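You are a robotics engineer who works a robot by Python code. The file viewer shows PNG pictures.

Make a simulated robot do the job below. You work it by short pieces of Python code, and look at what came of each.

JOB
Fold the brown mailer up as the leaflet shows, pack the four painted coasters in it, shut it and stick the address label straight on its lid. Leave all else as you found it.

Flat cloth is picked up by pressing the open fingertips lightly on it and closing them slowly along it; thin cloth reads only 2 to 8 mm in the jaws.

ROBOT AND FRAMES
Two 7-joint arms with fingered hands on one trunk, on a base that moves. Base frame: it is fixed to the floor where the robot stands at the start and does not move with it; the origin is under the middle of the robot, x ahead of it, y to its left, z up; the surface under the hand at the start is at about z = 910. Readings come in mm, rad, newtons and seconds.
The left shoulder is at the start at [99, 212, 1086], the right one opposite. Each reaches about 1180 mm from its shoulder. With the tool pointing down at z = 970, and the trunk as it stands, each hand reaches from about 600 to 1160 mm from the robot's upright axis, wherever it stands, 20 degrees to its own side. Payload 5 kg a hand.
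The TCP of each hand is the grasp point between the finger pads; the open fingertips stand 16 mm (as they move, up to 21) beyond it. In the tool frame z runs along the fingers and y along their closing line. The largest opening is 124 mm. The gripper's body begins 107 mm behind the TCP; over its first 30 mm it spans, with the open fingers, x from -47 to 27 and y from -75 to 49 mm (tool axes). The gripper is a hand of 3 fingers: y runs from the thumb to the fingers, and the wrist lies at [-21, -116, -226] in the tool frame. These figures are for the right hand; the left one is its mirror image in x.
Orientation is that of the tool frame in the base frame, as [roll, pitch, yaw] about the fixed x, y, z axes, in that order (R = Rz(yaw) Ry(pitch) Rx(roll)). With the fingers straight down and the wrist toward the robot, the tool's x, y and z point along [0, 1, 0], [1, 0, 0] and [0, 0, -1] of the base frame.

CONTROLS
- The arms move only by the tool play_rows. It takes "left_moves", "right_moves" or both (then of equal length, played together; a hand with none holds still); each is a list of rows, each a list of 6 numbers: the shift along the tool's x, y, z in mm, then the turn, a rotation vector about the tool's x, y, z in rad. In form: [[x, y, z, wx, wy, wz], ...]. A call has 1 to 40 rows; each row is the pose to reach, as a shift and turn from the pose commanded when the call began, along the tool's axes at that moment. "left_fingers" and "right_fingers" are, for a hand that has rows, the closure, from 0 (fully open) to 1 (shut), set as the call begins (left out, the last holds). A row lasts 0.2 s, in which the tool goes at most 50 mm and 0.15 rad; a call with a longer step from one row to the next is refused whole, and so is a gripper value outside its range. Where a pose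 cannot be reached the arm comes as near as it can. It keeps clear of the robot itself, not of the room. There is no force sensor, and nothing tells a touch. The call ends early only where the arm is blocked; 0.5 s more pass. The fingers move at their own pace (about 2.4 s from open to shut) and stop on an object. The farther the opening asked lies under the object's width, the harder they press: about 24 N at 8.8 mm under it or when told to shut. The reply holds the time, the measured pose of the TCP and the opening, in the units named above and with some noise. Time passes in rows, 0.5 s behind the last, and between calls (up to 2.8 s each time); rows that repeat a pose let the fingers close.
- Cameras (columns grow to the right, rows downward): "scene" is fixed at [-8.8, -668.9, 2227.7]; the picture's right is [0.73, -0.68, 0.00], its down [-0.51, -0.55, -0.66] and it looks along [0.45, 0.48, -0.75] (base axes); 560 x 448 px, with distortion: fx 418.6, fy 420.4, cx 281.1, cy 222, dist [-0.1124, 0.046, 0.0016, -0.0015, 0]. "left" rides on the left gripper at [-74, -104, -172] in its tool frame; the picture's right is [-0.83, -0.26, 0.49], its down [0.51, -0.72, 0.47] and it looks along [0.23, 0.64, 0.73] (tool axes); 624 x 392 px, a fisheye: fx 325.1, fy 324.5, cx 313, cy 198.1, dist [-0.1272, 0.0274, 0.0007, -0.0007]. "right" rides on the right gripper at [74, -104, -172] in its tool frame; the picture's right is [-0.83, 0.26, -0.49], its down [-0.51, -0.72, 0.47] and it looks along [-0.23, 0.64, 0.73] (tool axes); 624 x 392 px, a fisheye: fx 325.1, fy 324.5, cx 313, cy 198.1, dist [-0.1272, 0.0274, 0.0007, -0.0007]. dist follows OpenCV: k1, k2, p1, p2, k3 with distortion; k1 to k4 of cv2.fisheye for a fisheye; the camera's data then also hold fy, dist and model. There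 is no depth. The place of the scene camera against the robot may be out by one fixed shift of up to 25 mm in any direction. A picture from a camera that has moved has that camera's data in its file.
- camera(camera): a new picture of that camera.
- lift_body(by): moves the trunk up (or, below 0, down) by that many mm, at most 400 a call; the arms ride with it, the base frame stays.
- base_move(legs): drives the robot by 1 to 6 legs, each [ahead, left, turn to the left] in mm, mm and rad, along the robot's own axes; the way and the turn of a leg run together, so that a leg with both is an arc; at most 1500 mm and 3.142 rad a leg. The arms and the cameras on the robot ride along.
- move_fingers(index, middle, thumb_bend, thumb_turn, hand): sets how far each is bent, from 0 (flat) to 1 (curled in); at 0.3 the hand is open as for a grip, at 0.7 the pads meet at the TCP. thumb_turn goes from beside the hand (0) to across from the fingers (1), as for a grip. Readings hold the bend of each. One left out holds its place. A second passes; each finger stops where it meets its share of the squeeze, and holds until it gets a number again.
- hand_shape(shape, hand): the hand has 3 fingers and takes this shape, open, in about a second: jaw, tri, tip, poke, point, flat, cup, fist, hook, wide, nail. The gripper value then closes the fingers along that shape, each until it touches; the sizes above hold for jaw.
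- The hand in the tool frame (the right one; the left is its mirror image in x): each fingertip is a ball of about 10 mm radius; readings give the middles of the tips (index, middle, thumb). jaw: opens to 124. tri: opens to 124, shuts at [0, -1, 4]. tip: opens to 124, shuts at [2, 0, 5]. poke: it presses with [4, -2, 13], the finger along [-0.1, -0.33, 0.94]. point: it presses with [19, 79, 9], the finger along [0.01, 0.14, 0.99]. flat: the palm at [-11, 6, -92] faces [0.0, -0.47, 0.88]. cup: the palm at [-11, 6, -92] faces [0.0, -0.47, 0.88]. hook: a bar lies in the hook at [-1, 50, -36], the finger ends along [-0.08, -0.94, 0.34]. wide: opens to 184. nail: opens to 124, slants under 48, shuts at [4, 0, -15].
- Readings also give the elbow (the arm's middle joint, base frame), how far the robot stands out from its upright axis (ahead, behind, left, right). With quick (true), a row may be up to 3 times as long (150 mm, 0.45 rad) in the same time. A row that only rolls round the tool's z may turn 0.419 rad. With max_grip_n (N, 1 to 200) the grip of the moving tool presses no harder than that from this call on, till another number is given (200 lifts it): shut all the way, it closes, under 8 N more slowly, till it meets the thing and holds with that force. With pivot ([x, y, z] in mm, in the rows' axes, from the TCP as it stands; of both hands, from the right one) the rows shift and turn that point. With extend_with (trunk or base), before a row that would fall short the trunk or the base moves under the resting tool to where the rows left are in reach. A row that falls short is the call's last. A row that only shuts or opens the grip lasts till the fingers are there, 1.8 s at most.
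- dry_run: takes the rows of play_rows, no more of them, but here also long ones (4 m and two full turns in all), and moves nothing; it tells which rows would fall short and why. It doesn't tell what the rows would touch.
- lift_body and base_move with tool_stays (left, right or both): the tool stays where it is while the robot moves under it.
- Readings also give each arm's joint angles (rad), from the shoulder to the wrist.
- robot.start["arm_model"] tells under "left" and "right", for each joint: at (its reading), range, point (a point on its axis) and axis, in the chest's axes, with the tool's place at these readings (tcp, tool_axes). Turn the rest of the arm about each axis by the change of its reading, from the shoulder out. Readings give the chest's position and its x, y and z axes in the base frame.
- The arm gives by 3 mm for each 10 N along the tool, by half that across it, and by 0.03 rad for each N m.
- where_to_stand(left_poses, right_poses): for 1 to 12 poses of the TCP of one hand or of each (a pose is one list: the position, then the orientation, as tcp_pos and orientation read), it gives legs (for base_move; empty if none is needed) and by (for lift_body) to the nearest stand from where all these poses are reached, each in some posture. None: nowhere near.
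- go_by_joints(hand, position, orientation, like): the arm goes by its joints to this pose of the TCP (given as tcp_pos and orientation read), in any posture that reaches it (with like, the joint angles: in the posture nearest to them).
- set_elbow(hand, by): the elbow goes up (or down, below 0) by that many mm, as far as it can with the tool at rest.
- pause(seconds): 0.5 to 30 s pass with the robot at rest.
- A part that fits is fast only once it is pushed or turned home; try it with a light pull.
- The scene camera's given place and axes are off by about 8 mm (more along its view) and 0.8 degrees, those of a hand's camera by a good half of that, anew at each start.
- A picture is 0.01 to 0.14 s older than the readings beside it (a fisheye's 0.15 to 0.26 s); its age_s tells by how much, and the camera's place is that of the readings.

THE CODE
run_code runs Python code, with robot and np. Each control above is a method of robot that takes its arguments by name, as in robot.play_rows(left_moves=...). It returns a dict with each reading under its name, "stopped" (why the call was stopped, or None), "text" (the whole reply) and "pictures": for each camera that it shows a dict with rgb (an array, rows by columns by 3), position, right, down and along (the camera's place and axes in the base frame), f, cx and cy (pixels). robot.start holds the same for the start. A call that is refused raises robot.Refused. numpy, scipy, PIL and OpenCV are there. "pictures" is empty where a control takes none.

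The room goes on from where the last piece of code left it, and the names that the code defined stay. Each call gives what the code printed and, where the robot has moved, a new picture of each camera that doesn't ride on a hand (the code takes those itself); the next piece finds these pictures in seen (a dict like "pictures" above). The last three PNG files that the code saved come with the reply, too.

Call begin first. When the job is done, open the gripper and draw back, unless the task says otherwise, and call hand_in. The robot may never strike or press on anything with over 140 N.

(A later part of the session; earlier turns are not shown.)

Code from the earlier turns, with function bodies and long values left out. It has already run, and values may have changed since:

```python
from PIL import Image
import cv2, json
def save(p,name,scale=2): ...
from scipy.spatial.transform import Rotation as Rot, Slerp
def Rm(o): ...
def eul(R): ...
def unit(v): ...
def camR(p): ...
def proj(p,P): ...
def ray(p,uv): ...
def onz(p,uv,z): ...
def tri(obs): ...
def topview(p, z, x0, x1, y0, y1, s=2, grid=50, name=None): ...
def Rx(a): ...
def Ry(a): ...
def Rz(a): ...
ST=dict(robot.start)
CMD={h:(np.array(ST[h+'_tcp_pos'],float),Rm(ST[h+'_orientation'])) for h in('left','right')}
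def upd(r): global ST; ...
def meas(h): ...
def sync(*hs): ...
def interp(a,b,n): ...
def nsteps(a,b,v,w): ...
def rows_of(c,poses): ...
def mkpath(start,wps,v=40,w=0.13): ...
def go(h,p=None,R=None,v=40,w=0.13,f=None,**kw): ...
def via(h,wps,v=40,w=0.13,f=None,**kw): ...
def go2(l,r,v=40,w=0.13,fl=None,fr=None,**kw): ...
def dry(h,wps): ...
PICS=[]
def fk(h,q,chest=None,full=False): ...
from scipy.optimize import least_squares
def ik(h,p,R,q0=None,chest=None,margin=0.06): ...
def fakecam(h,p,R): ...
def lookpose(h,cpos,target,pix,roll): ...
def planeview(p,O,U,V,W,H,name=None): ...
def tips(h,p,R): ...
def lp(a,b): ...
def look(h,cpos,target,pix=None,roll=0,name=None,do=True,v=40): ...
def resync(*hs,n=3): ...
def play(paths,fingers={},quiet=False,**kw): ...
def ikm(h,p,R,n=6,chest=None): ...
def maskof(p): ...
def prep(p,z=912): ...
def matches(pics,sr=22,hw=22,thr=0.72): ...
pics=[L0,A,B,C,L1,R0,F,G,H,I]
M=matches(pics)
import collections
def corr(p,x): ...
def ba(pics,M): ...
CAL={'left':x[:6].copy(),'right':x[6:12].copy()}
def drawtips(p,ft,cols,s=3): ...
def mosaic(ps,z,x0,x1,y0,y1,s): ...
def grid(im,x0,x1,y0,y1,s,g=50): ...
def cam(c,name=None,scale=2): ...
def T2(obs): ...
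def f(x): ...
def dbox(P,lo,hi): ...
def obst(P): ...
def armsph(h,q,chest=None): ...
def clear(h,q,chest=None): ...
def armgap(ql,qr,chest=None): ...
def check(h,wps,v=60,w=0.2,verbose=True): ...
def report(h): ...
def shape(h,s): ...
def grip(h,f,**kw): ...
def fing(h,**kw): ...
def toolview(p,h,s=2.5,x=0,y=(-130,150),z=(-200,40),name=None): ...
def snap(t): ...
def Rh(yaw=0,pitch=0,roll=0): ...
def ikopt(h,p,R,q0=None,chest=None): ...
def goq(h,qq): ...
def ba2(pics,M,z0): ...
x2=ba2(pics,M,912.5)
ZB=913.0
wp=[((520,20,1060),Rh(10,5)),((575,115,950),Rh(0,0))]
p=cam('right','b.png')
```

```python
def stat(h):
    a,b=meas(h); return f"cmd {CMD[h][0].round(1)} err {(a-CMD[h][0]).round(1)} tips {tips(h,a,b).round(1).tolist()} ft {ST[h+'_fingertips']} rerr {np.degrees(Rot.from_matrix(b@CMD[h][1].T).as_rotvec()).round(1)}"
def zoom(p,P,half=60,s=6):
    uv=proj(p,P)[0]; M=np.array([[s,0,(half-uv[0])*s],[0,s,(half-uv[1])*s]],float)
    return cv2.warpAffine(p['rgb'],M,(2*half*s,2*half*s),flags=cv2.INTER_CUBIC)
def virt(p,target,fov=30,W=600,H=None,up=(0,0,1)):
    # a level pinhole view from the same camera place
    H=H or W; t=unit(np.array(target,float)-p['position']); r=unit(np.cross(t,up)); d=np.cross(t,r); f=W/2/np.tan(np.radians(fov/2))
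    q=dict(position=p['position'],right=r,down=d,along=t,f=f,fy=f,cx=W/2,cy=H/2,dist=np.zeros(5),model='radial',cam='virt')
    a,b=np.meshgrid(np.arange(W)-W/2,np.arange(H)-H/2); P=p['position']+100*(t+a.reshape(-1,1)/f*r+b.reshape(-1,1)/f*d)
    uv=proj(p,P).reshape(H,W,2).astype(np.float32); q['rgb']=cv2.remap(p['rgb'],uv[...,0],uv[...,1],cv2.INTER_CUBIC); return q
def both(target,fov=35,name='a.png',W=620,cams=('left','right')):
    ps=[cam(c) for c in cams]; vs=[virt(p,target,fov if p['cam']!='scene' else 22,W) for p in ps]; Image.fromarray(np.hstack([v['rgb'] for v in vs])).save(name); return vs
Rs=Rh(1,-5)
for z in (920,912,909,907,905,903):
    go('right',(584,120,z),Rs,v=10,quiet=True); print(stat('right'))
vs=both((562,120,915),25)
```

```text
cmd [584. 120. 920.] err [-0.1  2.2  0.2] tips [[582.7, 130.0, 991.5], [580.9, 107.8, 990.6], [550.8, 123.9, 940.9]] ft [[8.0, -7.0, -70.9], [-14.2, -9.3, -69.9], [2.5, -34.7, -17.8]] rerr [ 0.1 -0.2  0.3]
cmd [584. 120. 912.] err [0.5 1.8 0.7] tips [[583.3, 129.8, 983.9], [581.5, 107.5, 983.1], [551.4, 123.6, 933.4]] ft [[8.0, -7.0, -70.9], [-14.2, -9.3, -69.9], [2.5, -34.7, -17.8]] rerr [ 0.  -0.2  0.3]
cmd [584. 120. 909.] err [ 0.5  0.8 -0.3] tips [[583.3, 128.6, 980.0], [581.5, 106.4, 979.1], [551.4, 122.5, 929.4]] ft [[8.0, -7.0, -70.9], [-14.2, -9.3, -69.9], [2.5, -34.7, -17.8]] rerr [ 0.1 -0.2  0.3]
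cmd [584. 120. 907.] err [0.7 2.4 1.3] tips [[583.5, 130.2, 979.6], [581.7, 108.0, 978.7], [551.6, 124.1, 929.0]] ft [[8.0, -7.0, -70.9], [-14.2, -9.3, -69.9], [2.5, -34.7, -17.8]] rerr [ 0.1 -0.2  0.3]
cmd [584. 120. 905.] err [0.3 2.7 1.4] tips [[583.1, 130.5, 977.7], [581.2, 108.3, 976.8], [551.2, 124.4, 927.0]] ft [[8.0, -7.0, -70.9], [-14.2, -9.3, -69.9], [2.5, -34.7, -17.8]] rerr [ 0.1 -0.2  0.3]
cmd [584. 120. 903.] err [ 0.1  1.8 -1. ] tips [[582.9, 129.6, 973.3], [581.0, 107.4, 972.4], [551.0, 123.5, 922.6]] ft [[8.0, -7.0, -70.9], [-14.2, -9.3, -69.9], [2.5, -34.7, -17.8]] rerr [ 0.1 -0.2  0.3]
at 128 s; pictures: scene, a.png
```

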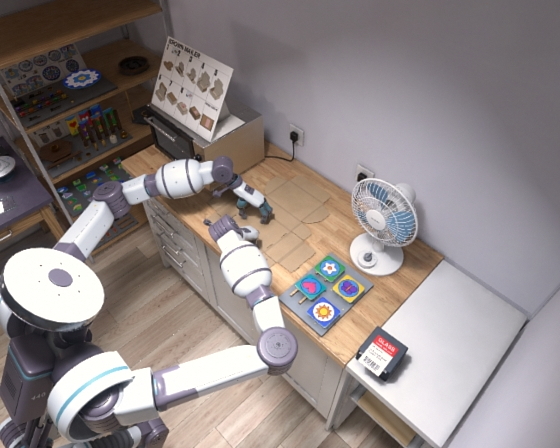

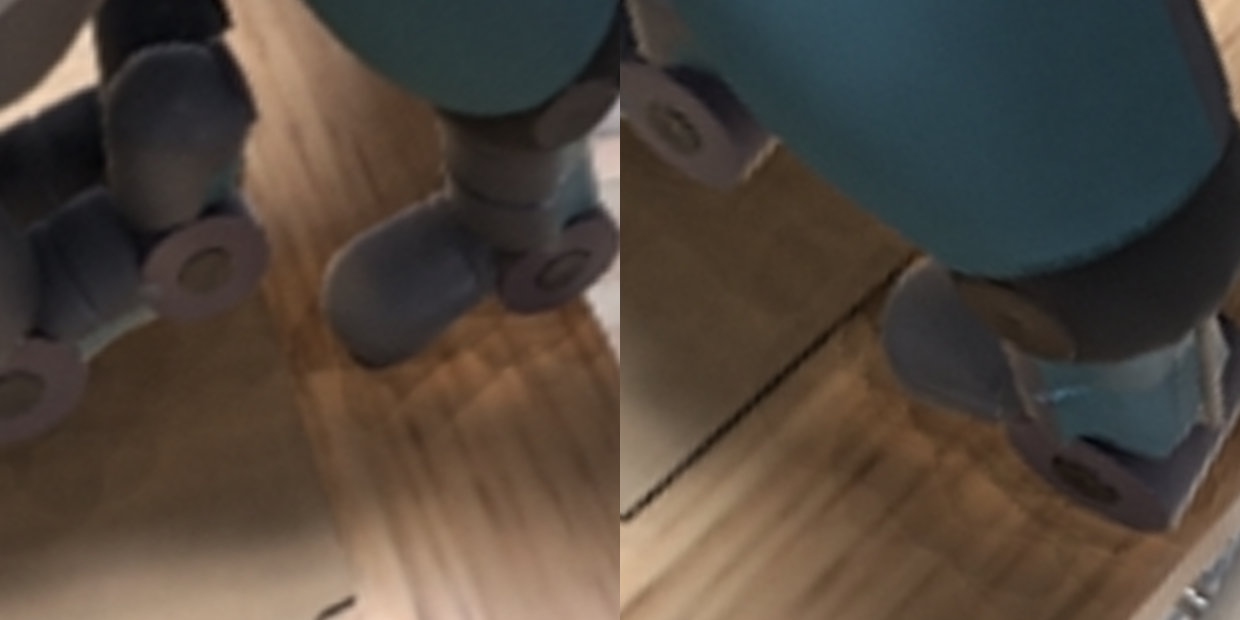

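```python
for z in (901,899):
    go('right',(584,120,z),Rs,v=10,quiet=True); print(stat('right'))
vs=both((562,120,915),25)
```

```text
cmd [584. 120. 901.] err [0.4 1.5 1.7] tips [[583.2, 129.3, 974.0], [581.3, 107.1, 973.1], [551.3, 123.2, 923.3]] ft [[8.0, -7.0, -70.9], [-14.2, -9.3, -69.9], [2.5, -34.7, -17.8]] rerr [ 0.1 -0.2  0.3]
cmd [584. 120. 899.] err [0.7 1.3 3.4] tips [[583.6, 129.2, 973.6], [581.7, 107.0, 972.8], [551.6, 123.0, 923.1]] ft [[8.0, -7.0, -70.9], [-14.2, -9.3, -69.9], [2.5, -34.7, -17.8]] rerr [ 0.1 -0.1  0.3]
at 129 s; pictures: scene, a.png
```

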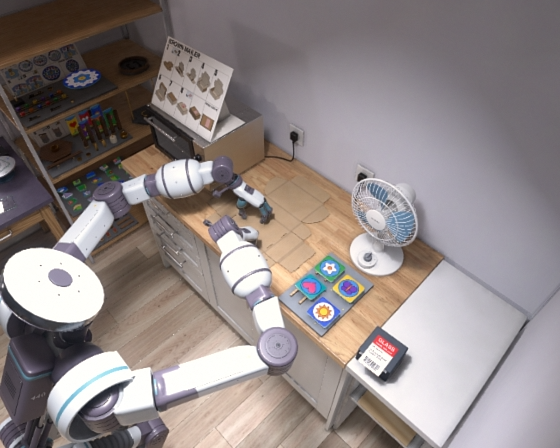

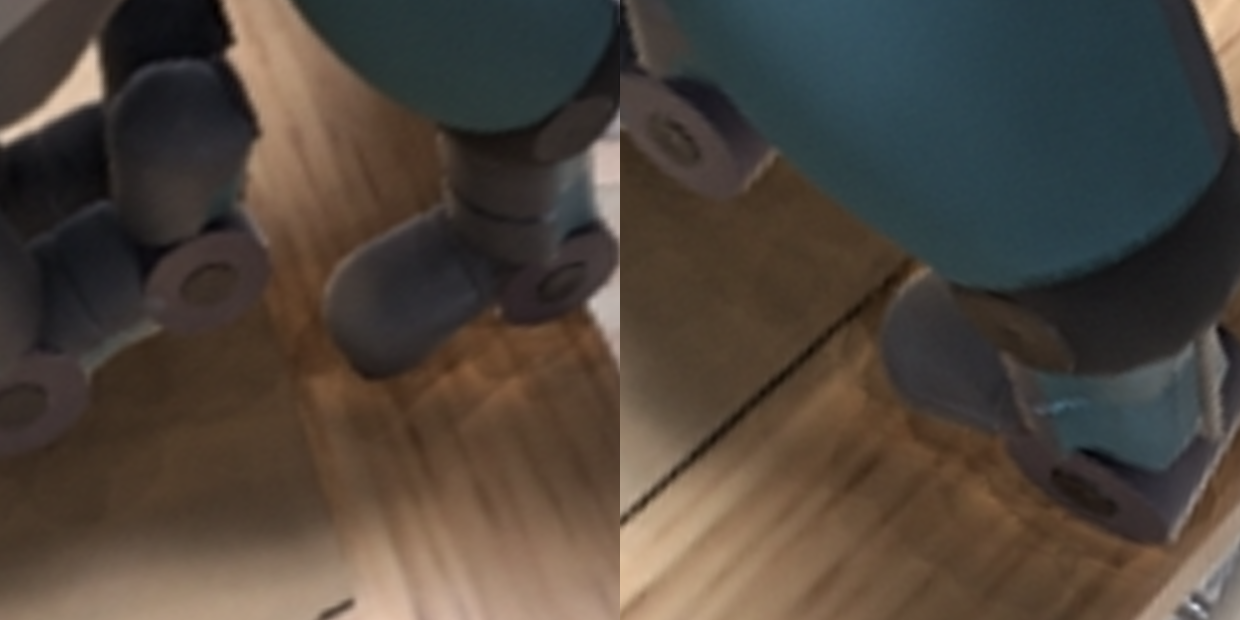

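```python
for xx in (590,594,597,600):
    go('right',(xx,120,900),Rs,v=3,quiet=True); print(stat('right'))
vs=both((562,120,915),25)
```

```text
cmd [590. 120. 900.] err [1.  1.8 0.9] tips [[589.9, 129.7, 972.1], [588.0, 107.5, 971.3], [557.9, 123.5, 921.6]] ft [[8.0, -7.0, -70.9], [-14.2, -9.3, -69.9], [2.5, -34.7, -17.8]] rerr [ 0.1 -0.1  0.3]
cmd [594. 120. 900.] err [0.4 2.5 1.8] tips [[593.4, 130.3, 973.1], [591.6, 108.0, 972.2], [561.3, 124.2, 922.6]] ft [[8.0, -7.0, -70.9], [-14.2, -9.3, -69.9], [2.5, -34.7, -17.8]] rerr [0.2 0.  0.3]
cmd [597. 120. 900.] err [-0.9  1.8  1.8] tips [[595.1, 129.6, 973.1], [593.3, 107.3, 972.2], [562.2, 124.4, 922.3]] ft [[8.0, -7.0, -70.9], [-14.2, -9.3, -69.9], [3.4, -35.5, -17.5]] rerr [0.2 0.  0.3]
cmd [600. 120. 900.] err [-0.9  0.5  1.9] tips [[598.1, 128.3, 973.2], [596.3, 106.0, 972.3], [565.2, 123.1, 922.4]] ft [[8.0, -7.0, -70.9], [-14.2, -9.3, -69.9], [3.4, -35.5, -17.5]] rerr [0.2 0.  0.3]
at 132 s; pictures: scene, a.png
```

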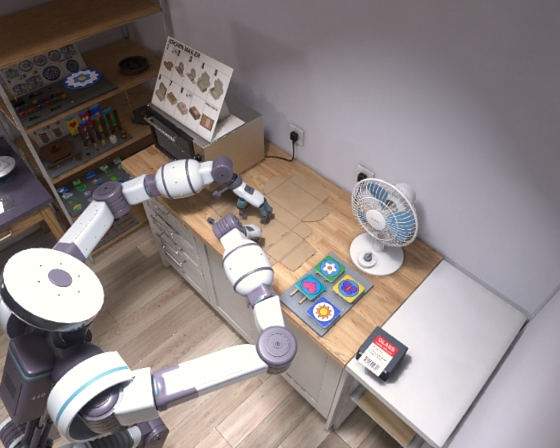

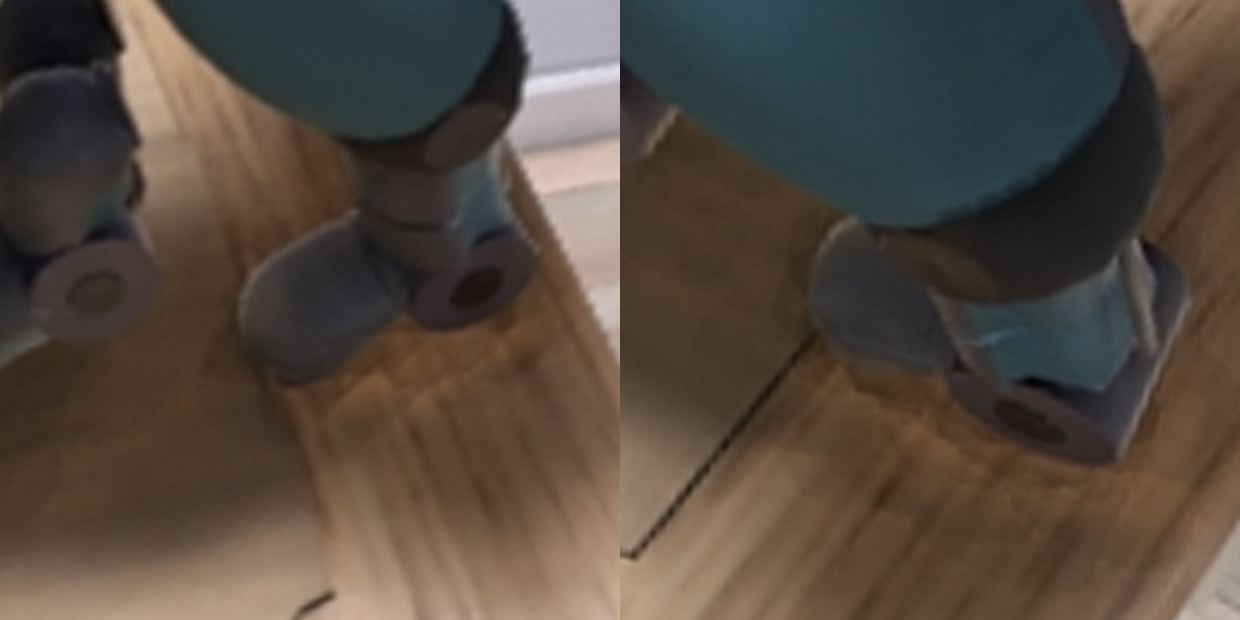

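```python
def arc(p0,r,angs,d=(1,0,0)):
    return [np.array(p0,float)+np.array(d)*r*(1-np.cos(np.radians(a)))+[0,0,r*np.sin(np.radians(a))] for a in angs]
play({'right':[(p,Rs) for p in arc((601,120,900),67,np.arange(0,21,2))]}); print(stat('right'))
vs=both((575,130,925),45)
```

```text
right: pos [606.1 120.6 923.6] err [1.1 0.6 0.7] rerr [ 0.1 -0.1  0.3] w 45.7 clear ('counter', 99, 15)
cmd [605.  120.  922.9] err [1.1 0.6 0.7] tips [[605.0, 128.5, 994.8], [603.1, 106.3, 994.0], [572.0, 122.6, 942.4]] ft [[8.0, -7.0, -70.9], [-14.2, -9.3, -69.9], [2.8, -35.5, -15.8]] rerr [ 0.1 -0.1  0.3]
at 135 s; pictures: scene, a.png
```

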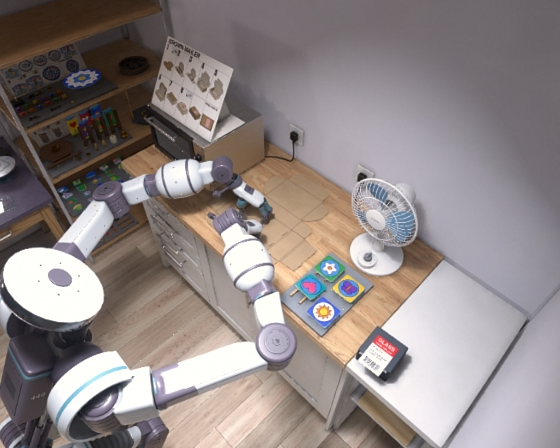

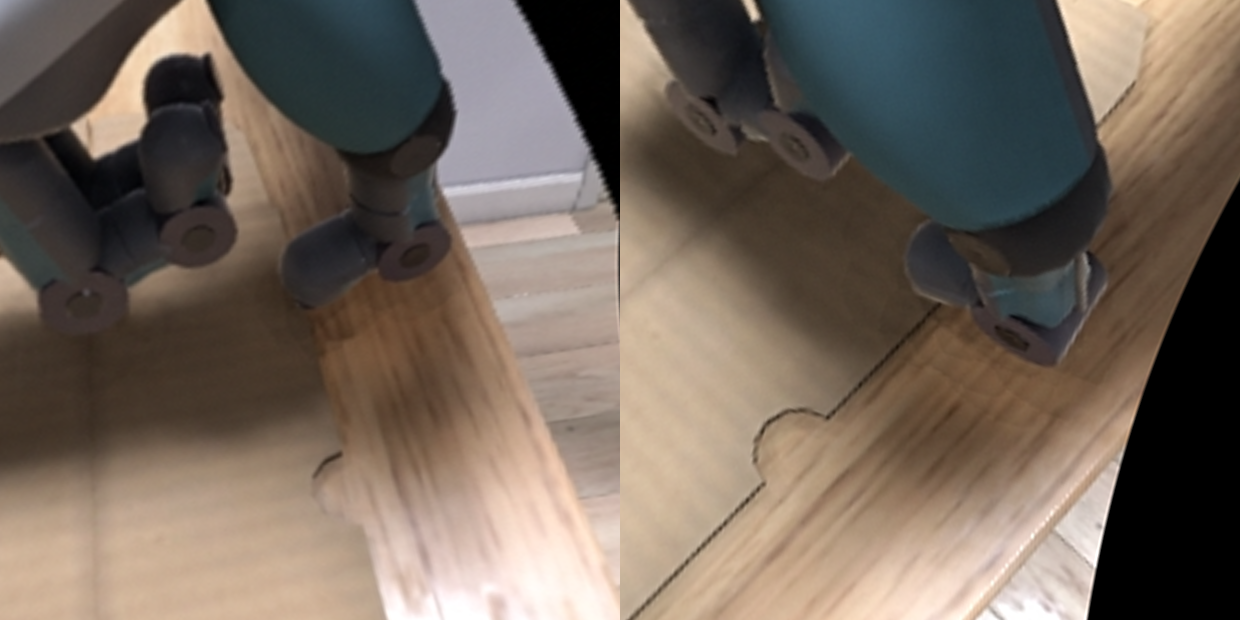

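```python
go('right',(570,40,1040),Rh(10,0),v=25)
# blank outline in its own frame (u back, v left; origin floor centre)
HU,HV,HW=74.0,115.5,67.5
class Box: pass
BX=Box(); BX.c=np.array([707.4,181.0]); BX.a=1.25; BX.z=911.0
BX.ang=dict(front=0,back=0,lid=0,tuck=0,dustL=0,dustR=0,eFL=0,eFR=0,eBL=0,eBR=0,sL=0,sR=0,rL=0,rR=0,iL=0,iR=0)
def T4(R=np.eye(3),t=(0,0,0)): T=np.eye(4); T[:3,:3]=R; T[:3,3]=t; return T
def hinge(parent,origin,dirang,a):   # child's x runs away from the crease, z is its inner face; a>0 folds inward
    return parent@T4(Rz(dirang)@Ry(-a),(origin[0],origin[1],0))
def rect(l,w): return np.array([(0,-w),(l,-w),(l,w),(0,w)],float)
def panels(ang=None,c=None,a=None):
    g=dict(BX.ang); g.update(ang or {}); c=BX.c if c is None else c; a=BX.a if a is None else a
    B=T4(Rz(a),(c[0],c[1],BX.z)); P={'base':(B,np.array([(-HU,-HV),(HU,-HV),(HU,HV),(-HU,HV)]))}
    Fr=hinge(B,(-HU,0),180,g['front']); P['front']=(Fr,rect(67.5,113.5))
    Bk=hinge(B,(HU,0),0,g['back']); P['back']=(Bk,rect(68,113))
    ear=np.array([(0,2),(68,2),(68,47),(45,62),(0,66)],float)
    for nm,par,s in(('eFR',Fr,1),('eFL',Fr,-1),('eBL',Bk,1),('eBR',Bk,-1)):
        P[nm]=(hinge(par,(0,113.2*s),90*s,g[nm]),ear*[1,-s])
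    Ld=hinge(Bk,(68,0),0,g['lid']); P['lid']=(Ld,rect(144,104.5))
    P['tuck']=(hinge(Ld,(144,0),0,g['tuck']),np.array([(0,-99.5),(52,-99.5),(64,-88),(64,88),(52,99.5),(0,99.5)]))
    du=np.array([(0,1),(14,5),(33,21),(59,63),(59,117),(0,136)],float)
    for nm,s in(('dustL',1),('dustR',-1)): P[nm]=(hinge(Ld,(0,104.5*s),90*s,g[nm]),du*[1,-s])
    for k,s in(('L',1),('R',-1)):
        S=hinge(B,(0,HV*s),90*s,g['s'+k]); P['s'+k]=(S,rect(68,73.5)); Rr=hinge(S,(68,0),0,g['r'+k]); P['r'+k]=(Rr,rect(7.5,70.5))
        P['i'+k]=(hinge(Rr,(7.5,0),0,g['i'+k]),np.array([(0,-70.5),(66,-68.5),(66,68.5),(0,70.5)]))
    return P
def pw(P,nm,xy,z=0): return (P[nm][0]@np.array([xy[0],xy[1],z,1]))[:3]
def polyw(P,nm): return np.array([pw(P,nm,q) for q in P[nm][1]])
def overlay(p,s=2,ang=None,name=None,only=None,P=None):
    im=cv2.resize(p['rgb'],None,fx=s,fy=s,interpolation=cv2.INTER_CUBIC); P=P or panels(ang)
    for nm in (only or P):
        W=polyw(P,nm)
        for i in range(len(W)):
            pts=np.linspace(W[i],W[(i+1)%len(W)],12); 
            if ((pts-p['position'])@p['along']).min()<20: continue
            uv=(proj(p,pts)+0.5)*s-0.5
            if uv.min()<-2000: continue
            cv2.polylines(im,[(uv*16).astype(np.int32)],False,(0,255,0),1,cv2.LINE_AA,4)
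    if name: Image.fromarray(im).save(name)
    return im
overlay(cam('left'),name='a.png'); overlay(cam('right'),name='b.png');
```

```text
right: pos [ 569.2   38.5 1042.2] err [-0.8 -1.5  2.2] rerr [-0.  -0.2  0.2] w 45.7 clear ('holder', 212, 4)
at 137 s; pictures: scene, a.png, b.png
```

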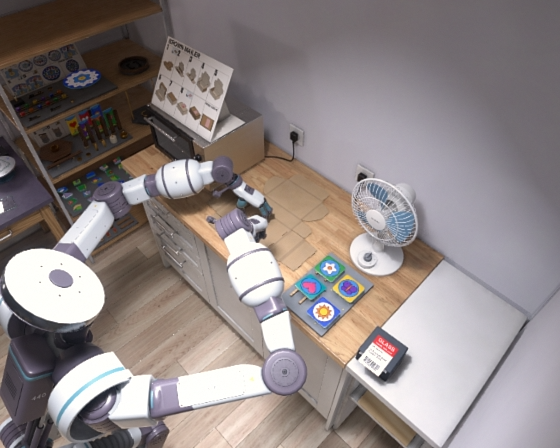

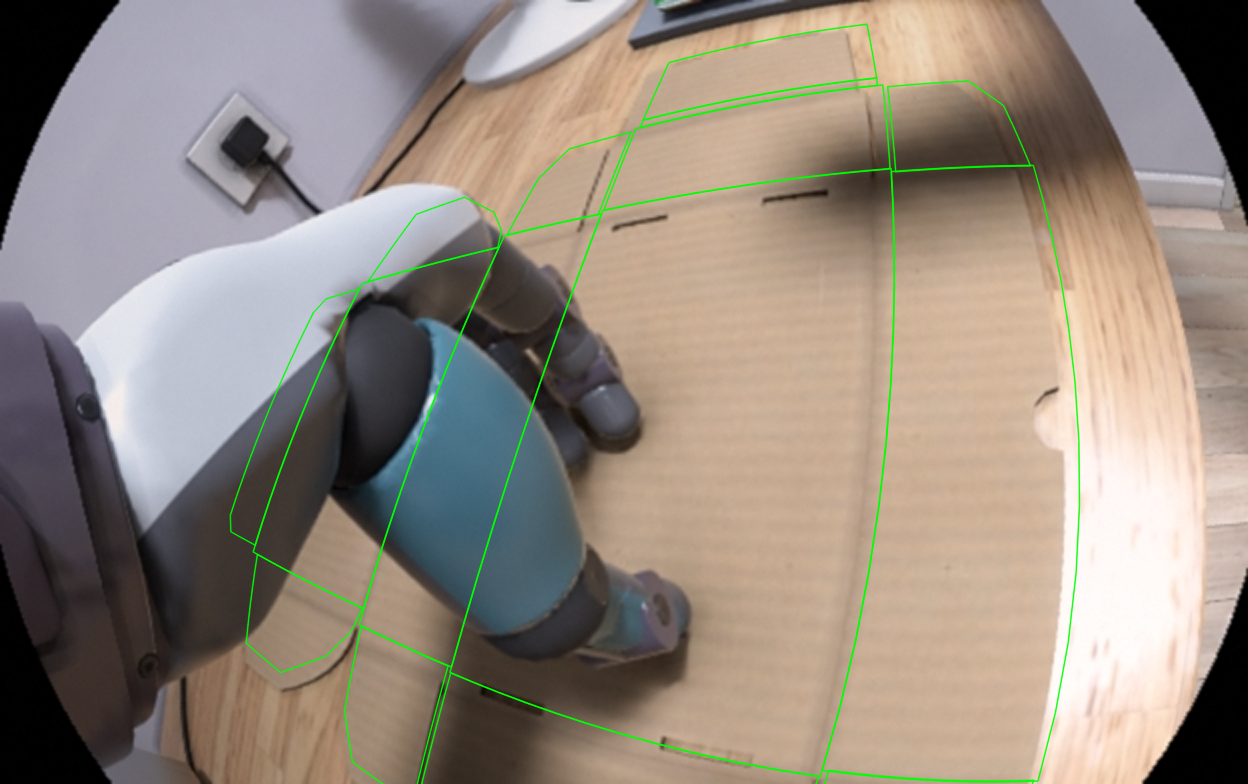

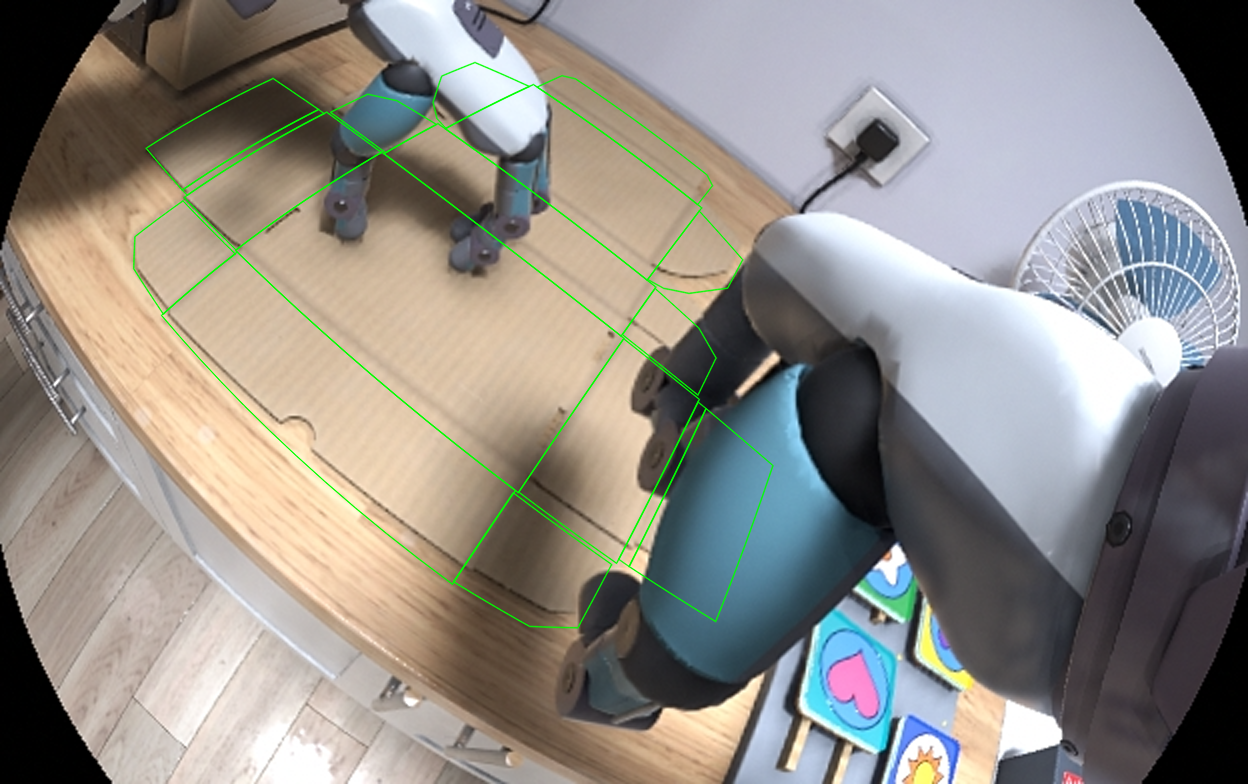

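```python
def fit(obs,free,apply=True,show=True):
    # obs: (picture, panel, (x,y) in the panel, pixel in the 2x picture); free: names among x,y,a and the angles
    def get(k): return {'x':BX.c[0],'y':BX.c[1],'a':BX.a}.get(k,BX.ang.get(k))
    def build(v):
        d=dict(zip(free,v)); return panels({k:d[k] for k in d if k in BX.ang},(d.get('x',BX.c[0]),d.get('y',BX.c[1])),d.get('a',BX.a))
    def f(v):
        P=build(v); return np.concatenate([proj(p,pw(P,nm,xy))[0]-((np.array(uv)+.5)/(1 if p['cam']=='virt' else 2)-.5) for p,nm,xy,uv in obs]+[(v-v0)*0.003])
    v0=np.array([get(k) for k in free],float); s=least_squares(f,v0,loss='soft_l1',f_scale=2); d=dict(zip(free,s.x))
    if show: print({k:round(float(v),1) for k,v in d.items()},'res',np.round(s.fun[:-len(free)],1))
    if apply:
        BX.c=np.array([d.get('x',BX.c[0]),d.get('y',BX.c[1])]); BX.a=d.get('a',BX.a); BX.ang.update({k:d[k] for k in d if k in BX.ang})
    return d
pl,pr=PICS[-2:]
fit([(pl,'base',(-74,-114),(874,176)),(pl,'base',(74,-114),(580,229)),(pl,'base',(74,114),(444,679)),(pl,'front',(58,0),(1034,418)),(pr,'front',(58,0),(304,419)),(pr,'base',(-74,114),(238,243)),(pr,'base',(-74,-114),(531,479))],['x','y','a'])
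go('left',(715,220,950),v=15,quiet=True)
go('left',(725,200,945),Rh(-62),f=0,v=15); grip('left',0)
for z in (932,926,923,921):
    go('left',(725,200,z),v=10,quiet=True); print(stat('left'))
```

```text
{'x': 714.1, 'y': 185.8, 'a': 2.7} res [-2.   0.2  1.3 -2.3 -1.9  0.5 -0.2 -1.8 -2.5  0.7  0.1  1.3 -5.5 -1.9]
left: pos [725.2 199.8 947.3] err [ 0.2 -0.2  2.3] rerr [-0.3  0.1  0. ] w 89.5 clear ('oven', 53, 9)
left grip 0 [0.3, 0.3, 0.23, 0.97] [[-9.8, 71.0, 4.0], [16.5, 71.4, 5.5], [0.4, -71.7, 1.6]] 120.2
cmd [725. 200. 932.] err [ 1.  -0.9  1.2] tips [[750.7, 131.8, 929.4], [774.1, 143.8, 927.7], [691.3, 263.2, 931.0]] ft [[-9.8, 71.0, 4.0], [16.5, 71.4, 5.5], [-0.5, -72.9, 2.1]] rerr [-0.2  0.2  0. ]
cmd [725. 200. 926.] err [ 0.6 -1.5  2.7] tips [[750.3, 131.2, 925.1], [773.1, 143.0, 924.4], [690.9, 262.6, 926.3]] ft [[-9.8, 71.0, 4.0], [15.9, 71.3, 4.6], [-0.5, -72.9, 2.1]] rerr [-0.3  0.   0. ]
cmd [725. 200. 923.] err [ 1.4 -1.5  4.7] tips [[751.3, 131.2, 924.7], [774.1, 143.1, 924.1], [691.5, 262.5, 924.5]] ft [[-9.8, 71.0, 4.0], [15.9, 71.3, 4.6], [-0.5, -72.9, 2.1]] rerr [-0.8 -0.3  0.2]
cmd [725. 200. 921.] err [ 1.3 -0.9  5.2] tips [[751.1, 131.8, 923.5], [773.8, 143.8, 923.4], [691.6, 263.1, 922.7]] ft [[-9.8, 71.0, 4.0], [15.9, 71.1, 4.1], [-0.5, -72.9, 2.1]] rerr [-0.9 -0.6  0.1]
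at 141 s; pictures: scene
```

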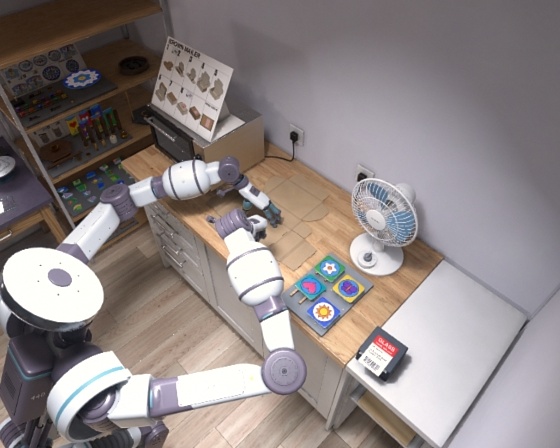

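```python
go('left',(685,200,922),v=6); print(stat('left'))
BX.c=BX.c+[-40,0]
overlay(cam('left'),name='a.png');
```

```text
left: pos [685.2 199.3 927.4] err [ 0.2 -0.7  5.4] rerr [-0.9 -0.9  0.5] w 119.8 clear ('oven', 69, 9)
cmd [685. 200. 922.] err [ 0.2 -0.7  5.4] tips [[710.5, 132.2, 924.9], [733.5, 144.1, 924.5], [651.3, 263.0, 924.4]] ft [[-9.8, 71.0, 4.0], [16.1, 71.5, 4.6], [0.5, -72.2, 1.4]] rerr [-0.9 -0.9  0.5]
at 143 s; pictures: scene, a.png
```

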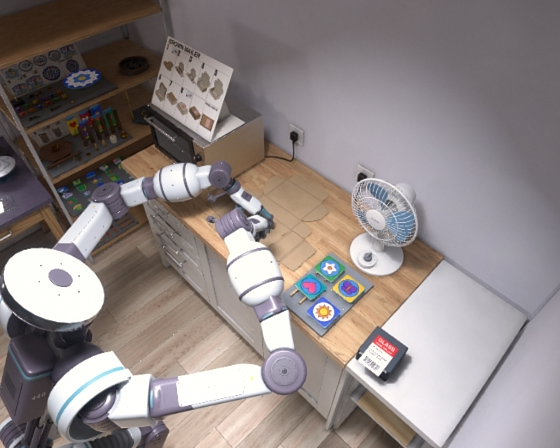

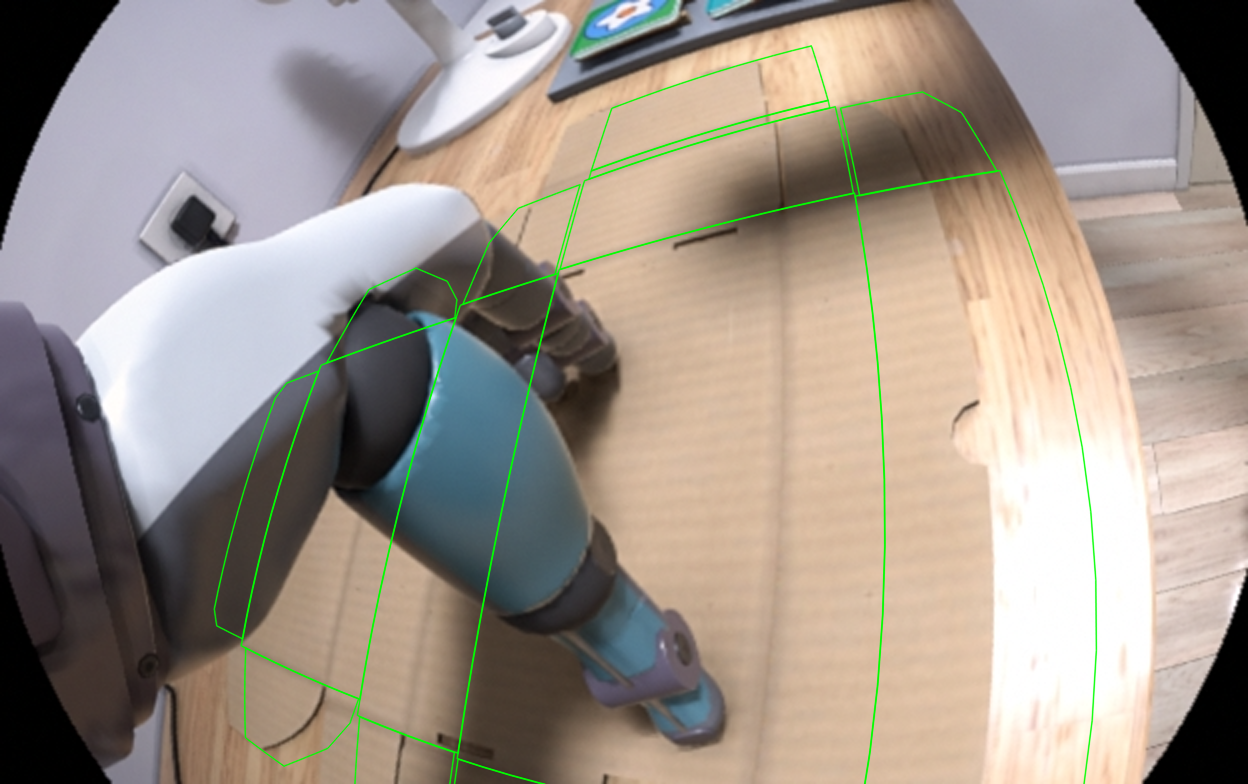

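```python
BX.c=BX.c+[40,0]
go('left',(685,200,985),v=15,quiet=True)
go('left',(660,260,1010),Rh(-45),v=20,quiet=True)
shape('left','flat'); fing('left',index=0.1,middle=0.06)
def ft(h): return np.array(ST[h+'_fingertips'],float)
def level2(h,yaw,pitch):
    # roll so that index and middle tips are equally high
    best=min(np.arange(-30,30,0.5),key=lambda r:abs((Rh(yaw,pitch,r)@(ft(h)[0]-ft(h)[1]))[2])); return Rh(yaw,pitch,best),best
def at(P,R,off): return np.array(P,float)-R@np.array(off,float)
Rp,rl=level2('left',-35,-5); print(rl, (ft('left')@Rp.T).round())
off=ft('left')[:2].mean(0)
wp=[(at((760,185,960),Rp,off),Rp)]
if check('left',wp): via('left',wp,v=25)
for z in (930,924,921,918,916):
    go('left',at((760,185,z),Rp,off),v=10,quiet=True); print(z,stat('left'))
overlay(cam('right'),name='a.png');
```

```text
left flat [0.01, 0.03, 0.33, 0.15] [[-15.8, 115.5, -26.6], [14.4, 126.8, -18.3], [-59.6, 63.9, -54.6]] 0.1 
left [0.08, 0.06, 0.33, 0.05] [[-12.9, 106.7, -17.9], [15.1, 120.8, -14.9], [-51.0, 69.4, -57.6]] 
8.5 [[ 79. -74.   6.]
 [107. -59.   6.]
 [ 26. -90.  43.]]
check left ik err 0.0 worst ('oven', 99, 9) q [ 2.16  0.75 -1.37  1.62  1.3  -1.24  0.22] arm gap 126
left: pos [667.6 252.5 953.2] err [ 0.8  0.6 -0.4] rerr [-0.1 -0.   0.3] w 52.1 clear ('oven', 110, 9)
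930 cmd [666.8 251.9 923.6] err [ 0.5 -0.   0.4] tips [[744.8, 179.0, 929.2], [774.5, 192.8, 930.7], [693.8, 161.6, 967.4]] ft [[-13.3, 104.4, -16.2], [15.1, 120.8, -14.9], [-51.0, 69.4, -57.6]] rerr [-0.1 -0.1  0.2]
924 cmd [666.8 251.9 917.6] err [1.6 0.2 0.6] tips [[745.8, 179.2, 923.5], [775.6, 192.9, 925.0], [694.9, 161.9, 961.9]] ft [[-13.3, 104.4, -16.2], [15.1, 120.8, -14.9], [-51.0, 69.4, -57.6]] rerr [-0.3 -0.   0.1]
921 cmd [666.8 251.9 914.6] err [ 0.1 -0.2  1.6] tips [[746.0, 176.5, 923.2], [774.5, 192.9, 923.8], [693.3, 161.6, 960.0]] ft [[-13.9, 107.0, -18.1], [15.8, 120.9, -15.5], [-51.0, 69.4, -57.6]] rerr [-0.3 -0.1  0.1]
918 cmd [666.8 251.9 911.6] err [ 2.2 -2.   2.7] tips [[746.7, 176.6, 920.4], [775.7, 188.5, 923.6], [694.9, 159.9, 958.7]] ft [[-13.3, 105.0, -15.9], [13.5, 121.6, -16.4], [-51.0, 69.4, -57.6]] rerr [-0.6 -0.6 -0. ]
916 cmd [666.8 251.9 909.6] err [ 2.5 -1.6  3.4] tips [[746.9, 175.9, 919.3], [776.9, 191.9, 921.6], [695.1, 160.7, 958.1]] ft [[-14.5, 105.6, -15.3], [15.9, 120.9, -14.2], [-51.0, 69.4, -57.6]] rerr [-1.  -1.   0.1]
at 154 s; pictures: scene, a.png
```

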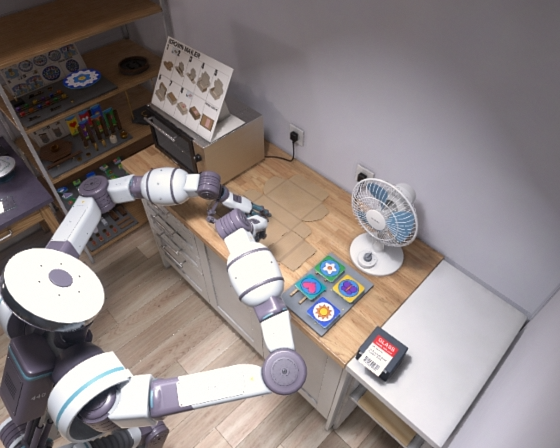

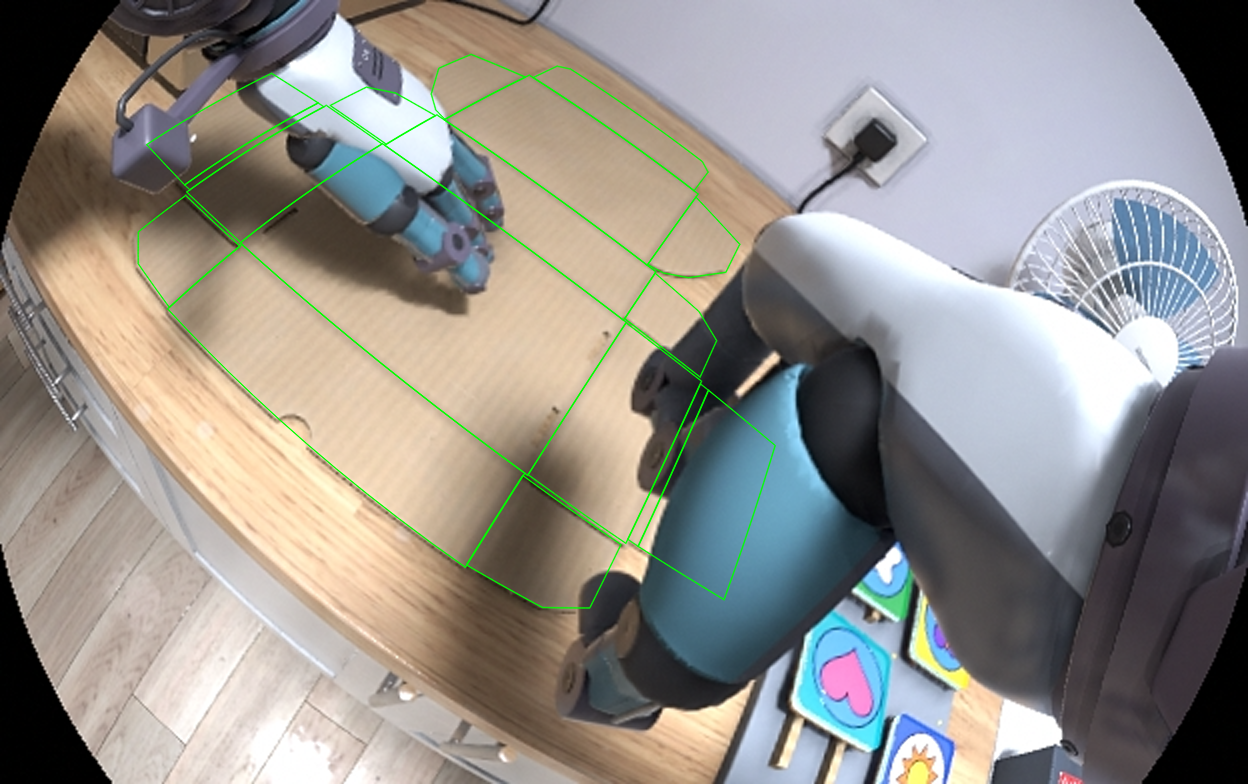

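```python
go('left',at((720,185,916),Rp,off),v=6); print(stat('left'))
BX.c=BX.c+[-40,0]
overlay(cam('right'),name='a.png');
```

```text
left: pos [630.  251.8 912.2] err [ 3.2 -0.1  2.6] rerr [-1.  -1.   0.6] w 53.0 clear ('counter', 87, 15)
cmd [626.8 251.9 909.6] err [ 3.2 -0.1  2.6] tips [[710.2, 179.2, 920.1], [739.0, 191.1, 922.3], [656.5, 162.4, 957.3]] ft [[-12.2, 106.5, -16.7], [14.1, 123.3, -16.2], [-51.0, 69.4, -57.6]] rerr [-1.  -1.   0.6]
at 156 s; pictures: scene, a.png
```

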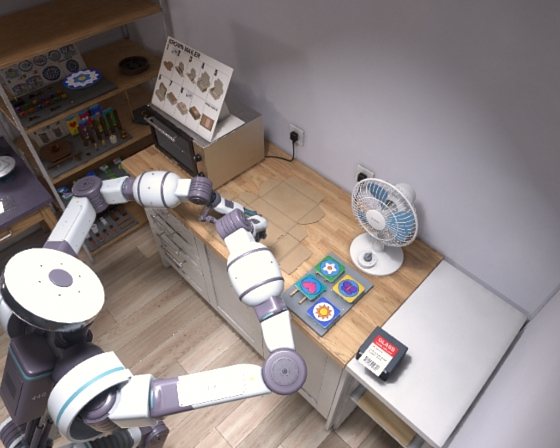

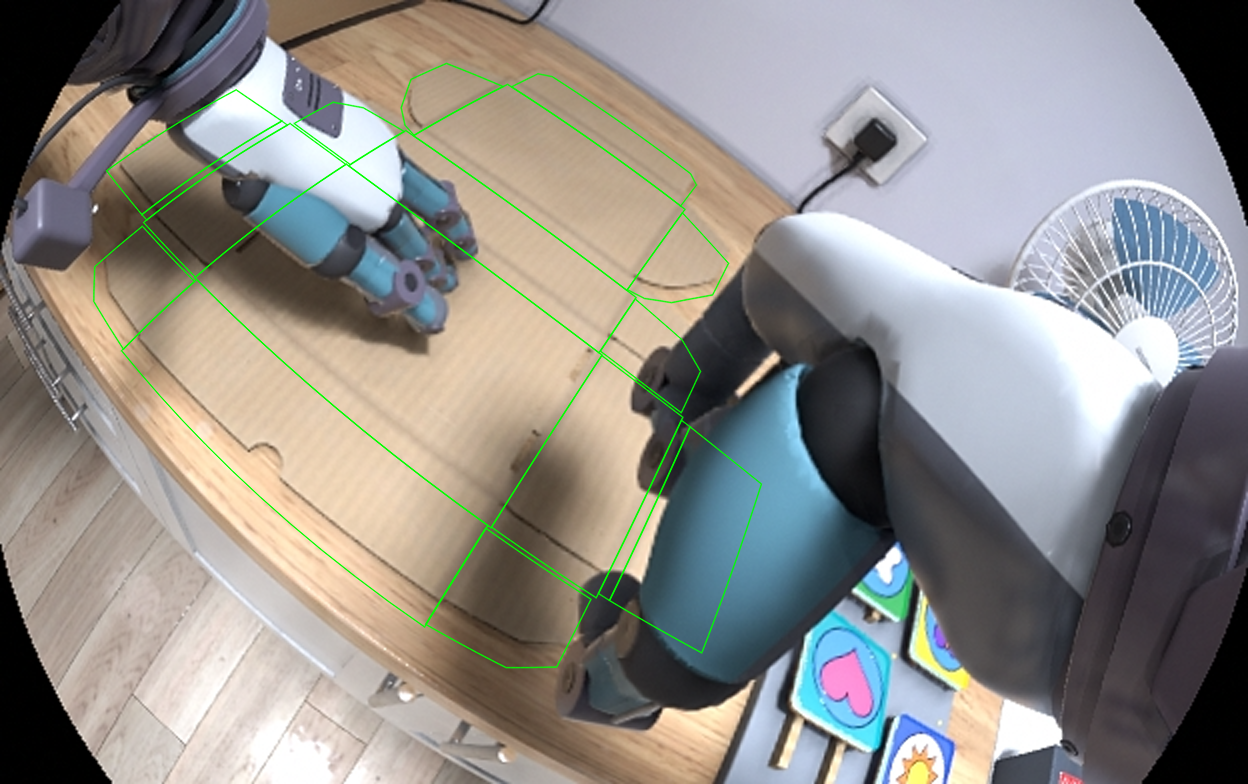

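```python
go('right',(560,-10,1080),Rh(15,0),v=25,quiet=True)
go('left',at((650,185,916),Rp,off),v=5); print(stat('left'))
BX.c=BX.c+[16-70,0]
overlay(cam('right'),name='a.png');
```

```text
left: pos [557.9 250.3 912. ] err [ 1.1 -1.6  2.4] rerr [-0.5 -0.7 -0. ] w 47.7 clear ('counter', 86, 15)
cmd [556.8 251.9 909.6] err [ 1.1 -1.6  2.4] tips [[637.4, 164.2, 924.4], [669.4, 197.9, 921.1], [583.7, 160.3, 956.3]] ft [[-21.6, 113.3, -24.0], [23.5, 120.4, -14.5], [-51.0, 69.4, -57.6]] rerr [-0.5 -0.7 -0. ]
at 161 s; pictures: scene, a.png
```

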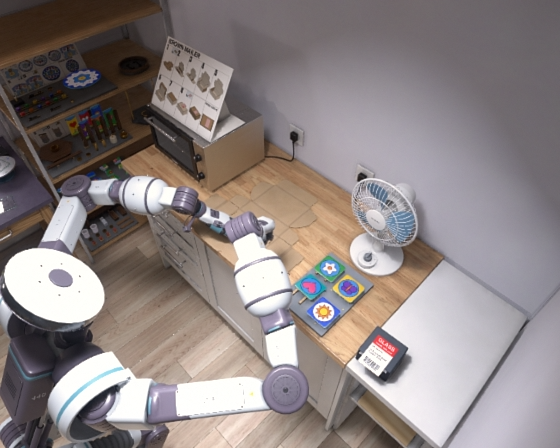

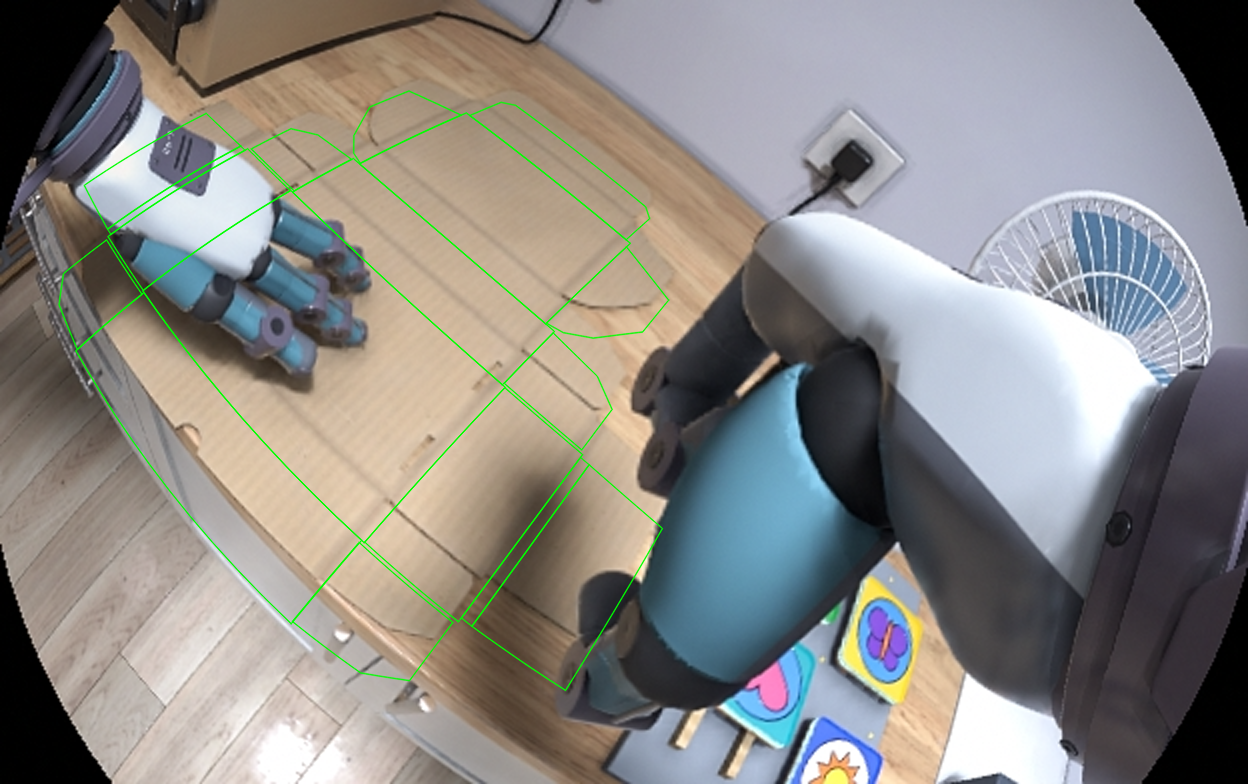

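```python
pr=PICS[-1]
fit([(pr,'base',(-74,-114),(389,501)),(pr,'base',(74,-114),(524,350)),(pr,'front',(58,0),(194,427)),(pr,'lid',(0,-104),(564,297)),(pr,'base',(74,114),(313,171))],['x','y','a'])
go('left',at((650,185,960),Rp,off),v=15,quiet=True)
fing('left',index=0.1,middle=0.06)
Rp,rl=level2('left',-8,-3); off=ft('left')[:2].mean(0); print(rl,off)
wp=[(at((745,190,960),Rp,off),Rp)]
if check('left',wp): via('left',wp,v=25)
go('left',at((745,190,925),Rp,off),v=15,quiet=True); go('left',at((745,190,916),Rp,off),v=4,quiet=True); print(stat('left'))
go('left',at((675,190,916),Rp,off),v=6); print(stat('left'))
BX.c=BX.c+[-50,0]
overlay(cam('right'),name='a.png');
```

```text
{'x': 650.7, 'y': 192.4, 'a': 3.1} res [-0.2 -1.6 -0.9  1.9  1.7  0.6 -1.9 -0.   1.   0.3]
left [0.09, 0.06, 0.33, 0.05] [[-14.5, 106.1, -16.0], [15.3, 121.0, -13.5], [-51.0, 69.4, -57.6]] 
6.5 [  0.4  113.55 -14.75]
check left ik err 0.0 worst ('counter', 126, 15) q [ 2.19  0.7  -1.41  1.77  1.08 -1.44  0.89] arm gap 107
left: pos [633.7 205.4 951.1] err [ 1.6 -1.7 -0.2] rerr [-0.1  0.  -0. ] w 52.0 clear ('counter', 124, 15)
cmd [632.1 207.1 907.3] err [0.5 0.3 1.3] tips [[739.9, 175.8, 922.7], [755.2, 204.1, 920.8], [695.1, 140.5, 957.2]] ft [[-13.9, 110.1, -20.1], [15.9, 121.3, -15.1], [-51.0, 69.4, -57.6]] rerr [ 0.1 -0.8 -0.1]
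left: pos [562.5 207.1 908.8] err [ 0.4 -0.   1.5] rerr [-0.  -0.7 -0.2] w 52.0 clear ('counter', 80, 15)
cmd [562.1 207.1 907.3] err [ 0.4 -0.   1.5] tips [[669.8, 175.4, 922.7], [686.3, 203.6, 922.1], [625.0, 140.2, 957.3]] ft [[-13.9, 110.1, -20.1], [16.2, 122.4, -16.5], [-51.0, 69.4, -57.6]] rerr [-0.  -0.7 -0.2]
at 169 s; pictures: scene, a.png
```

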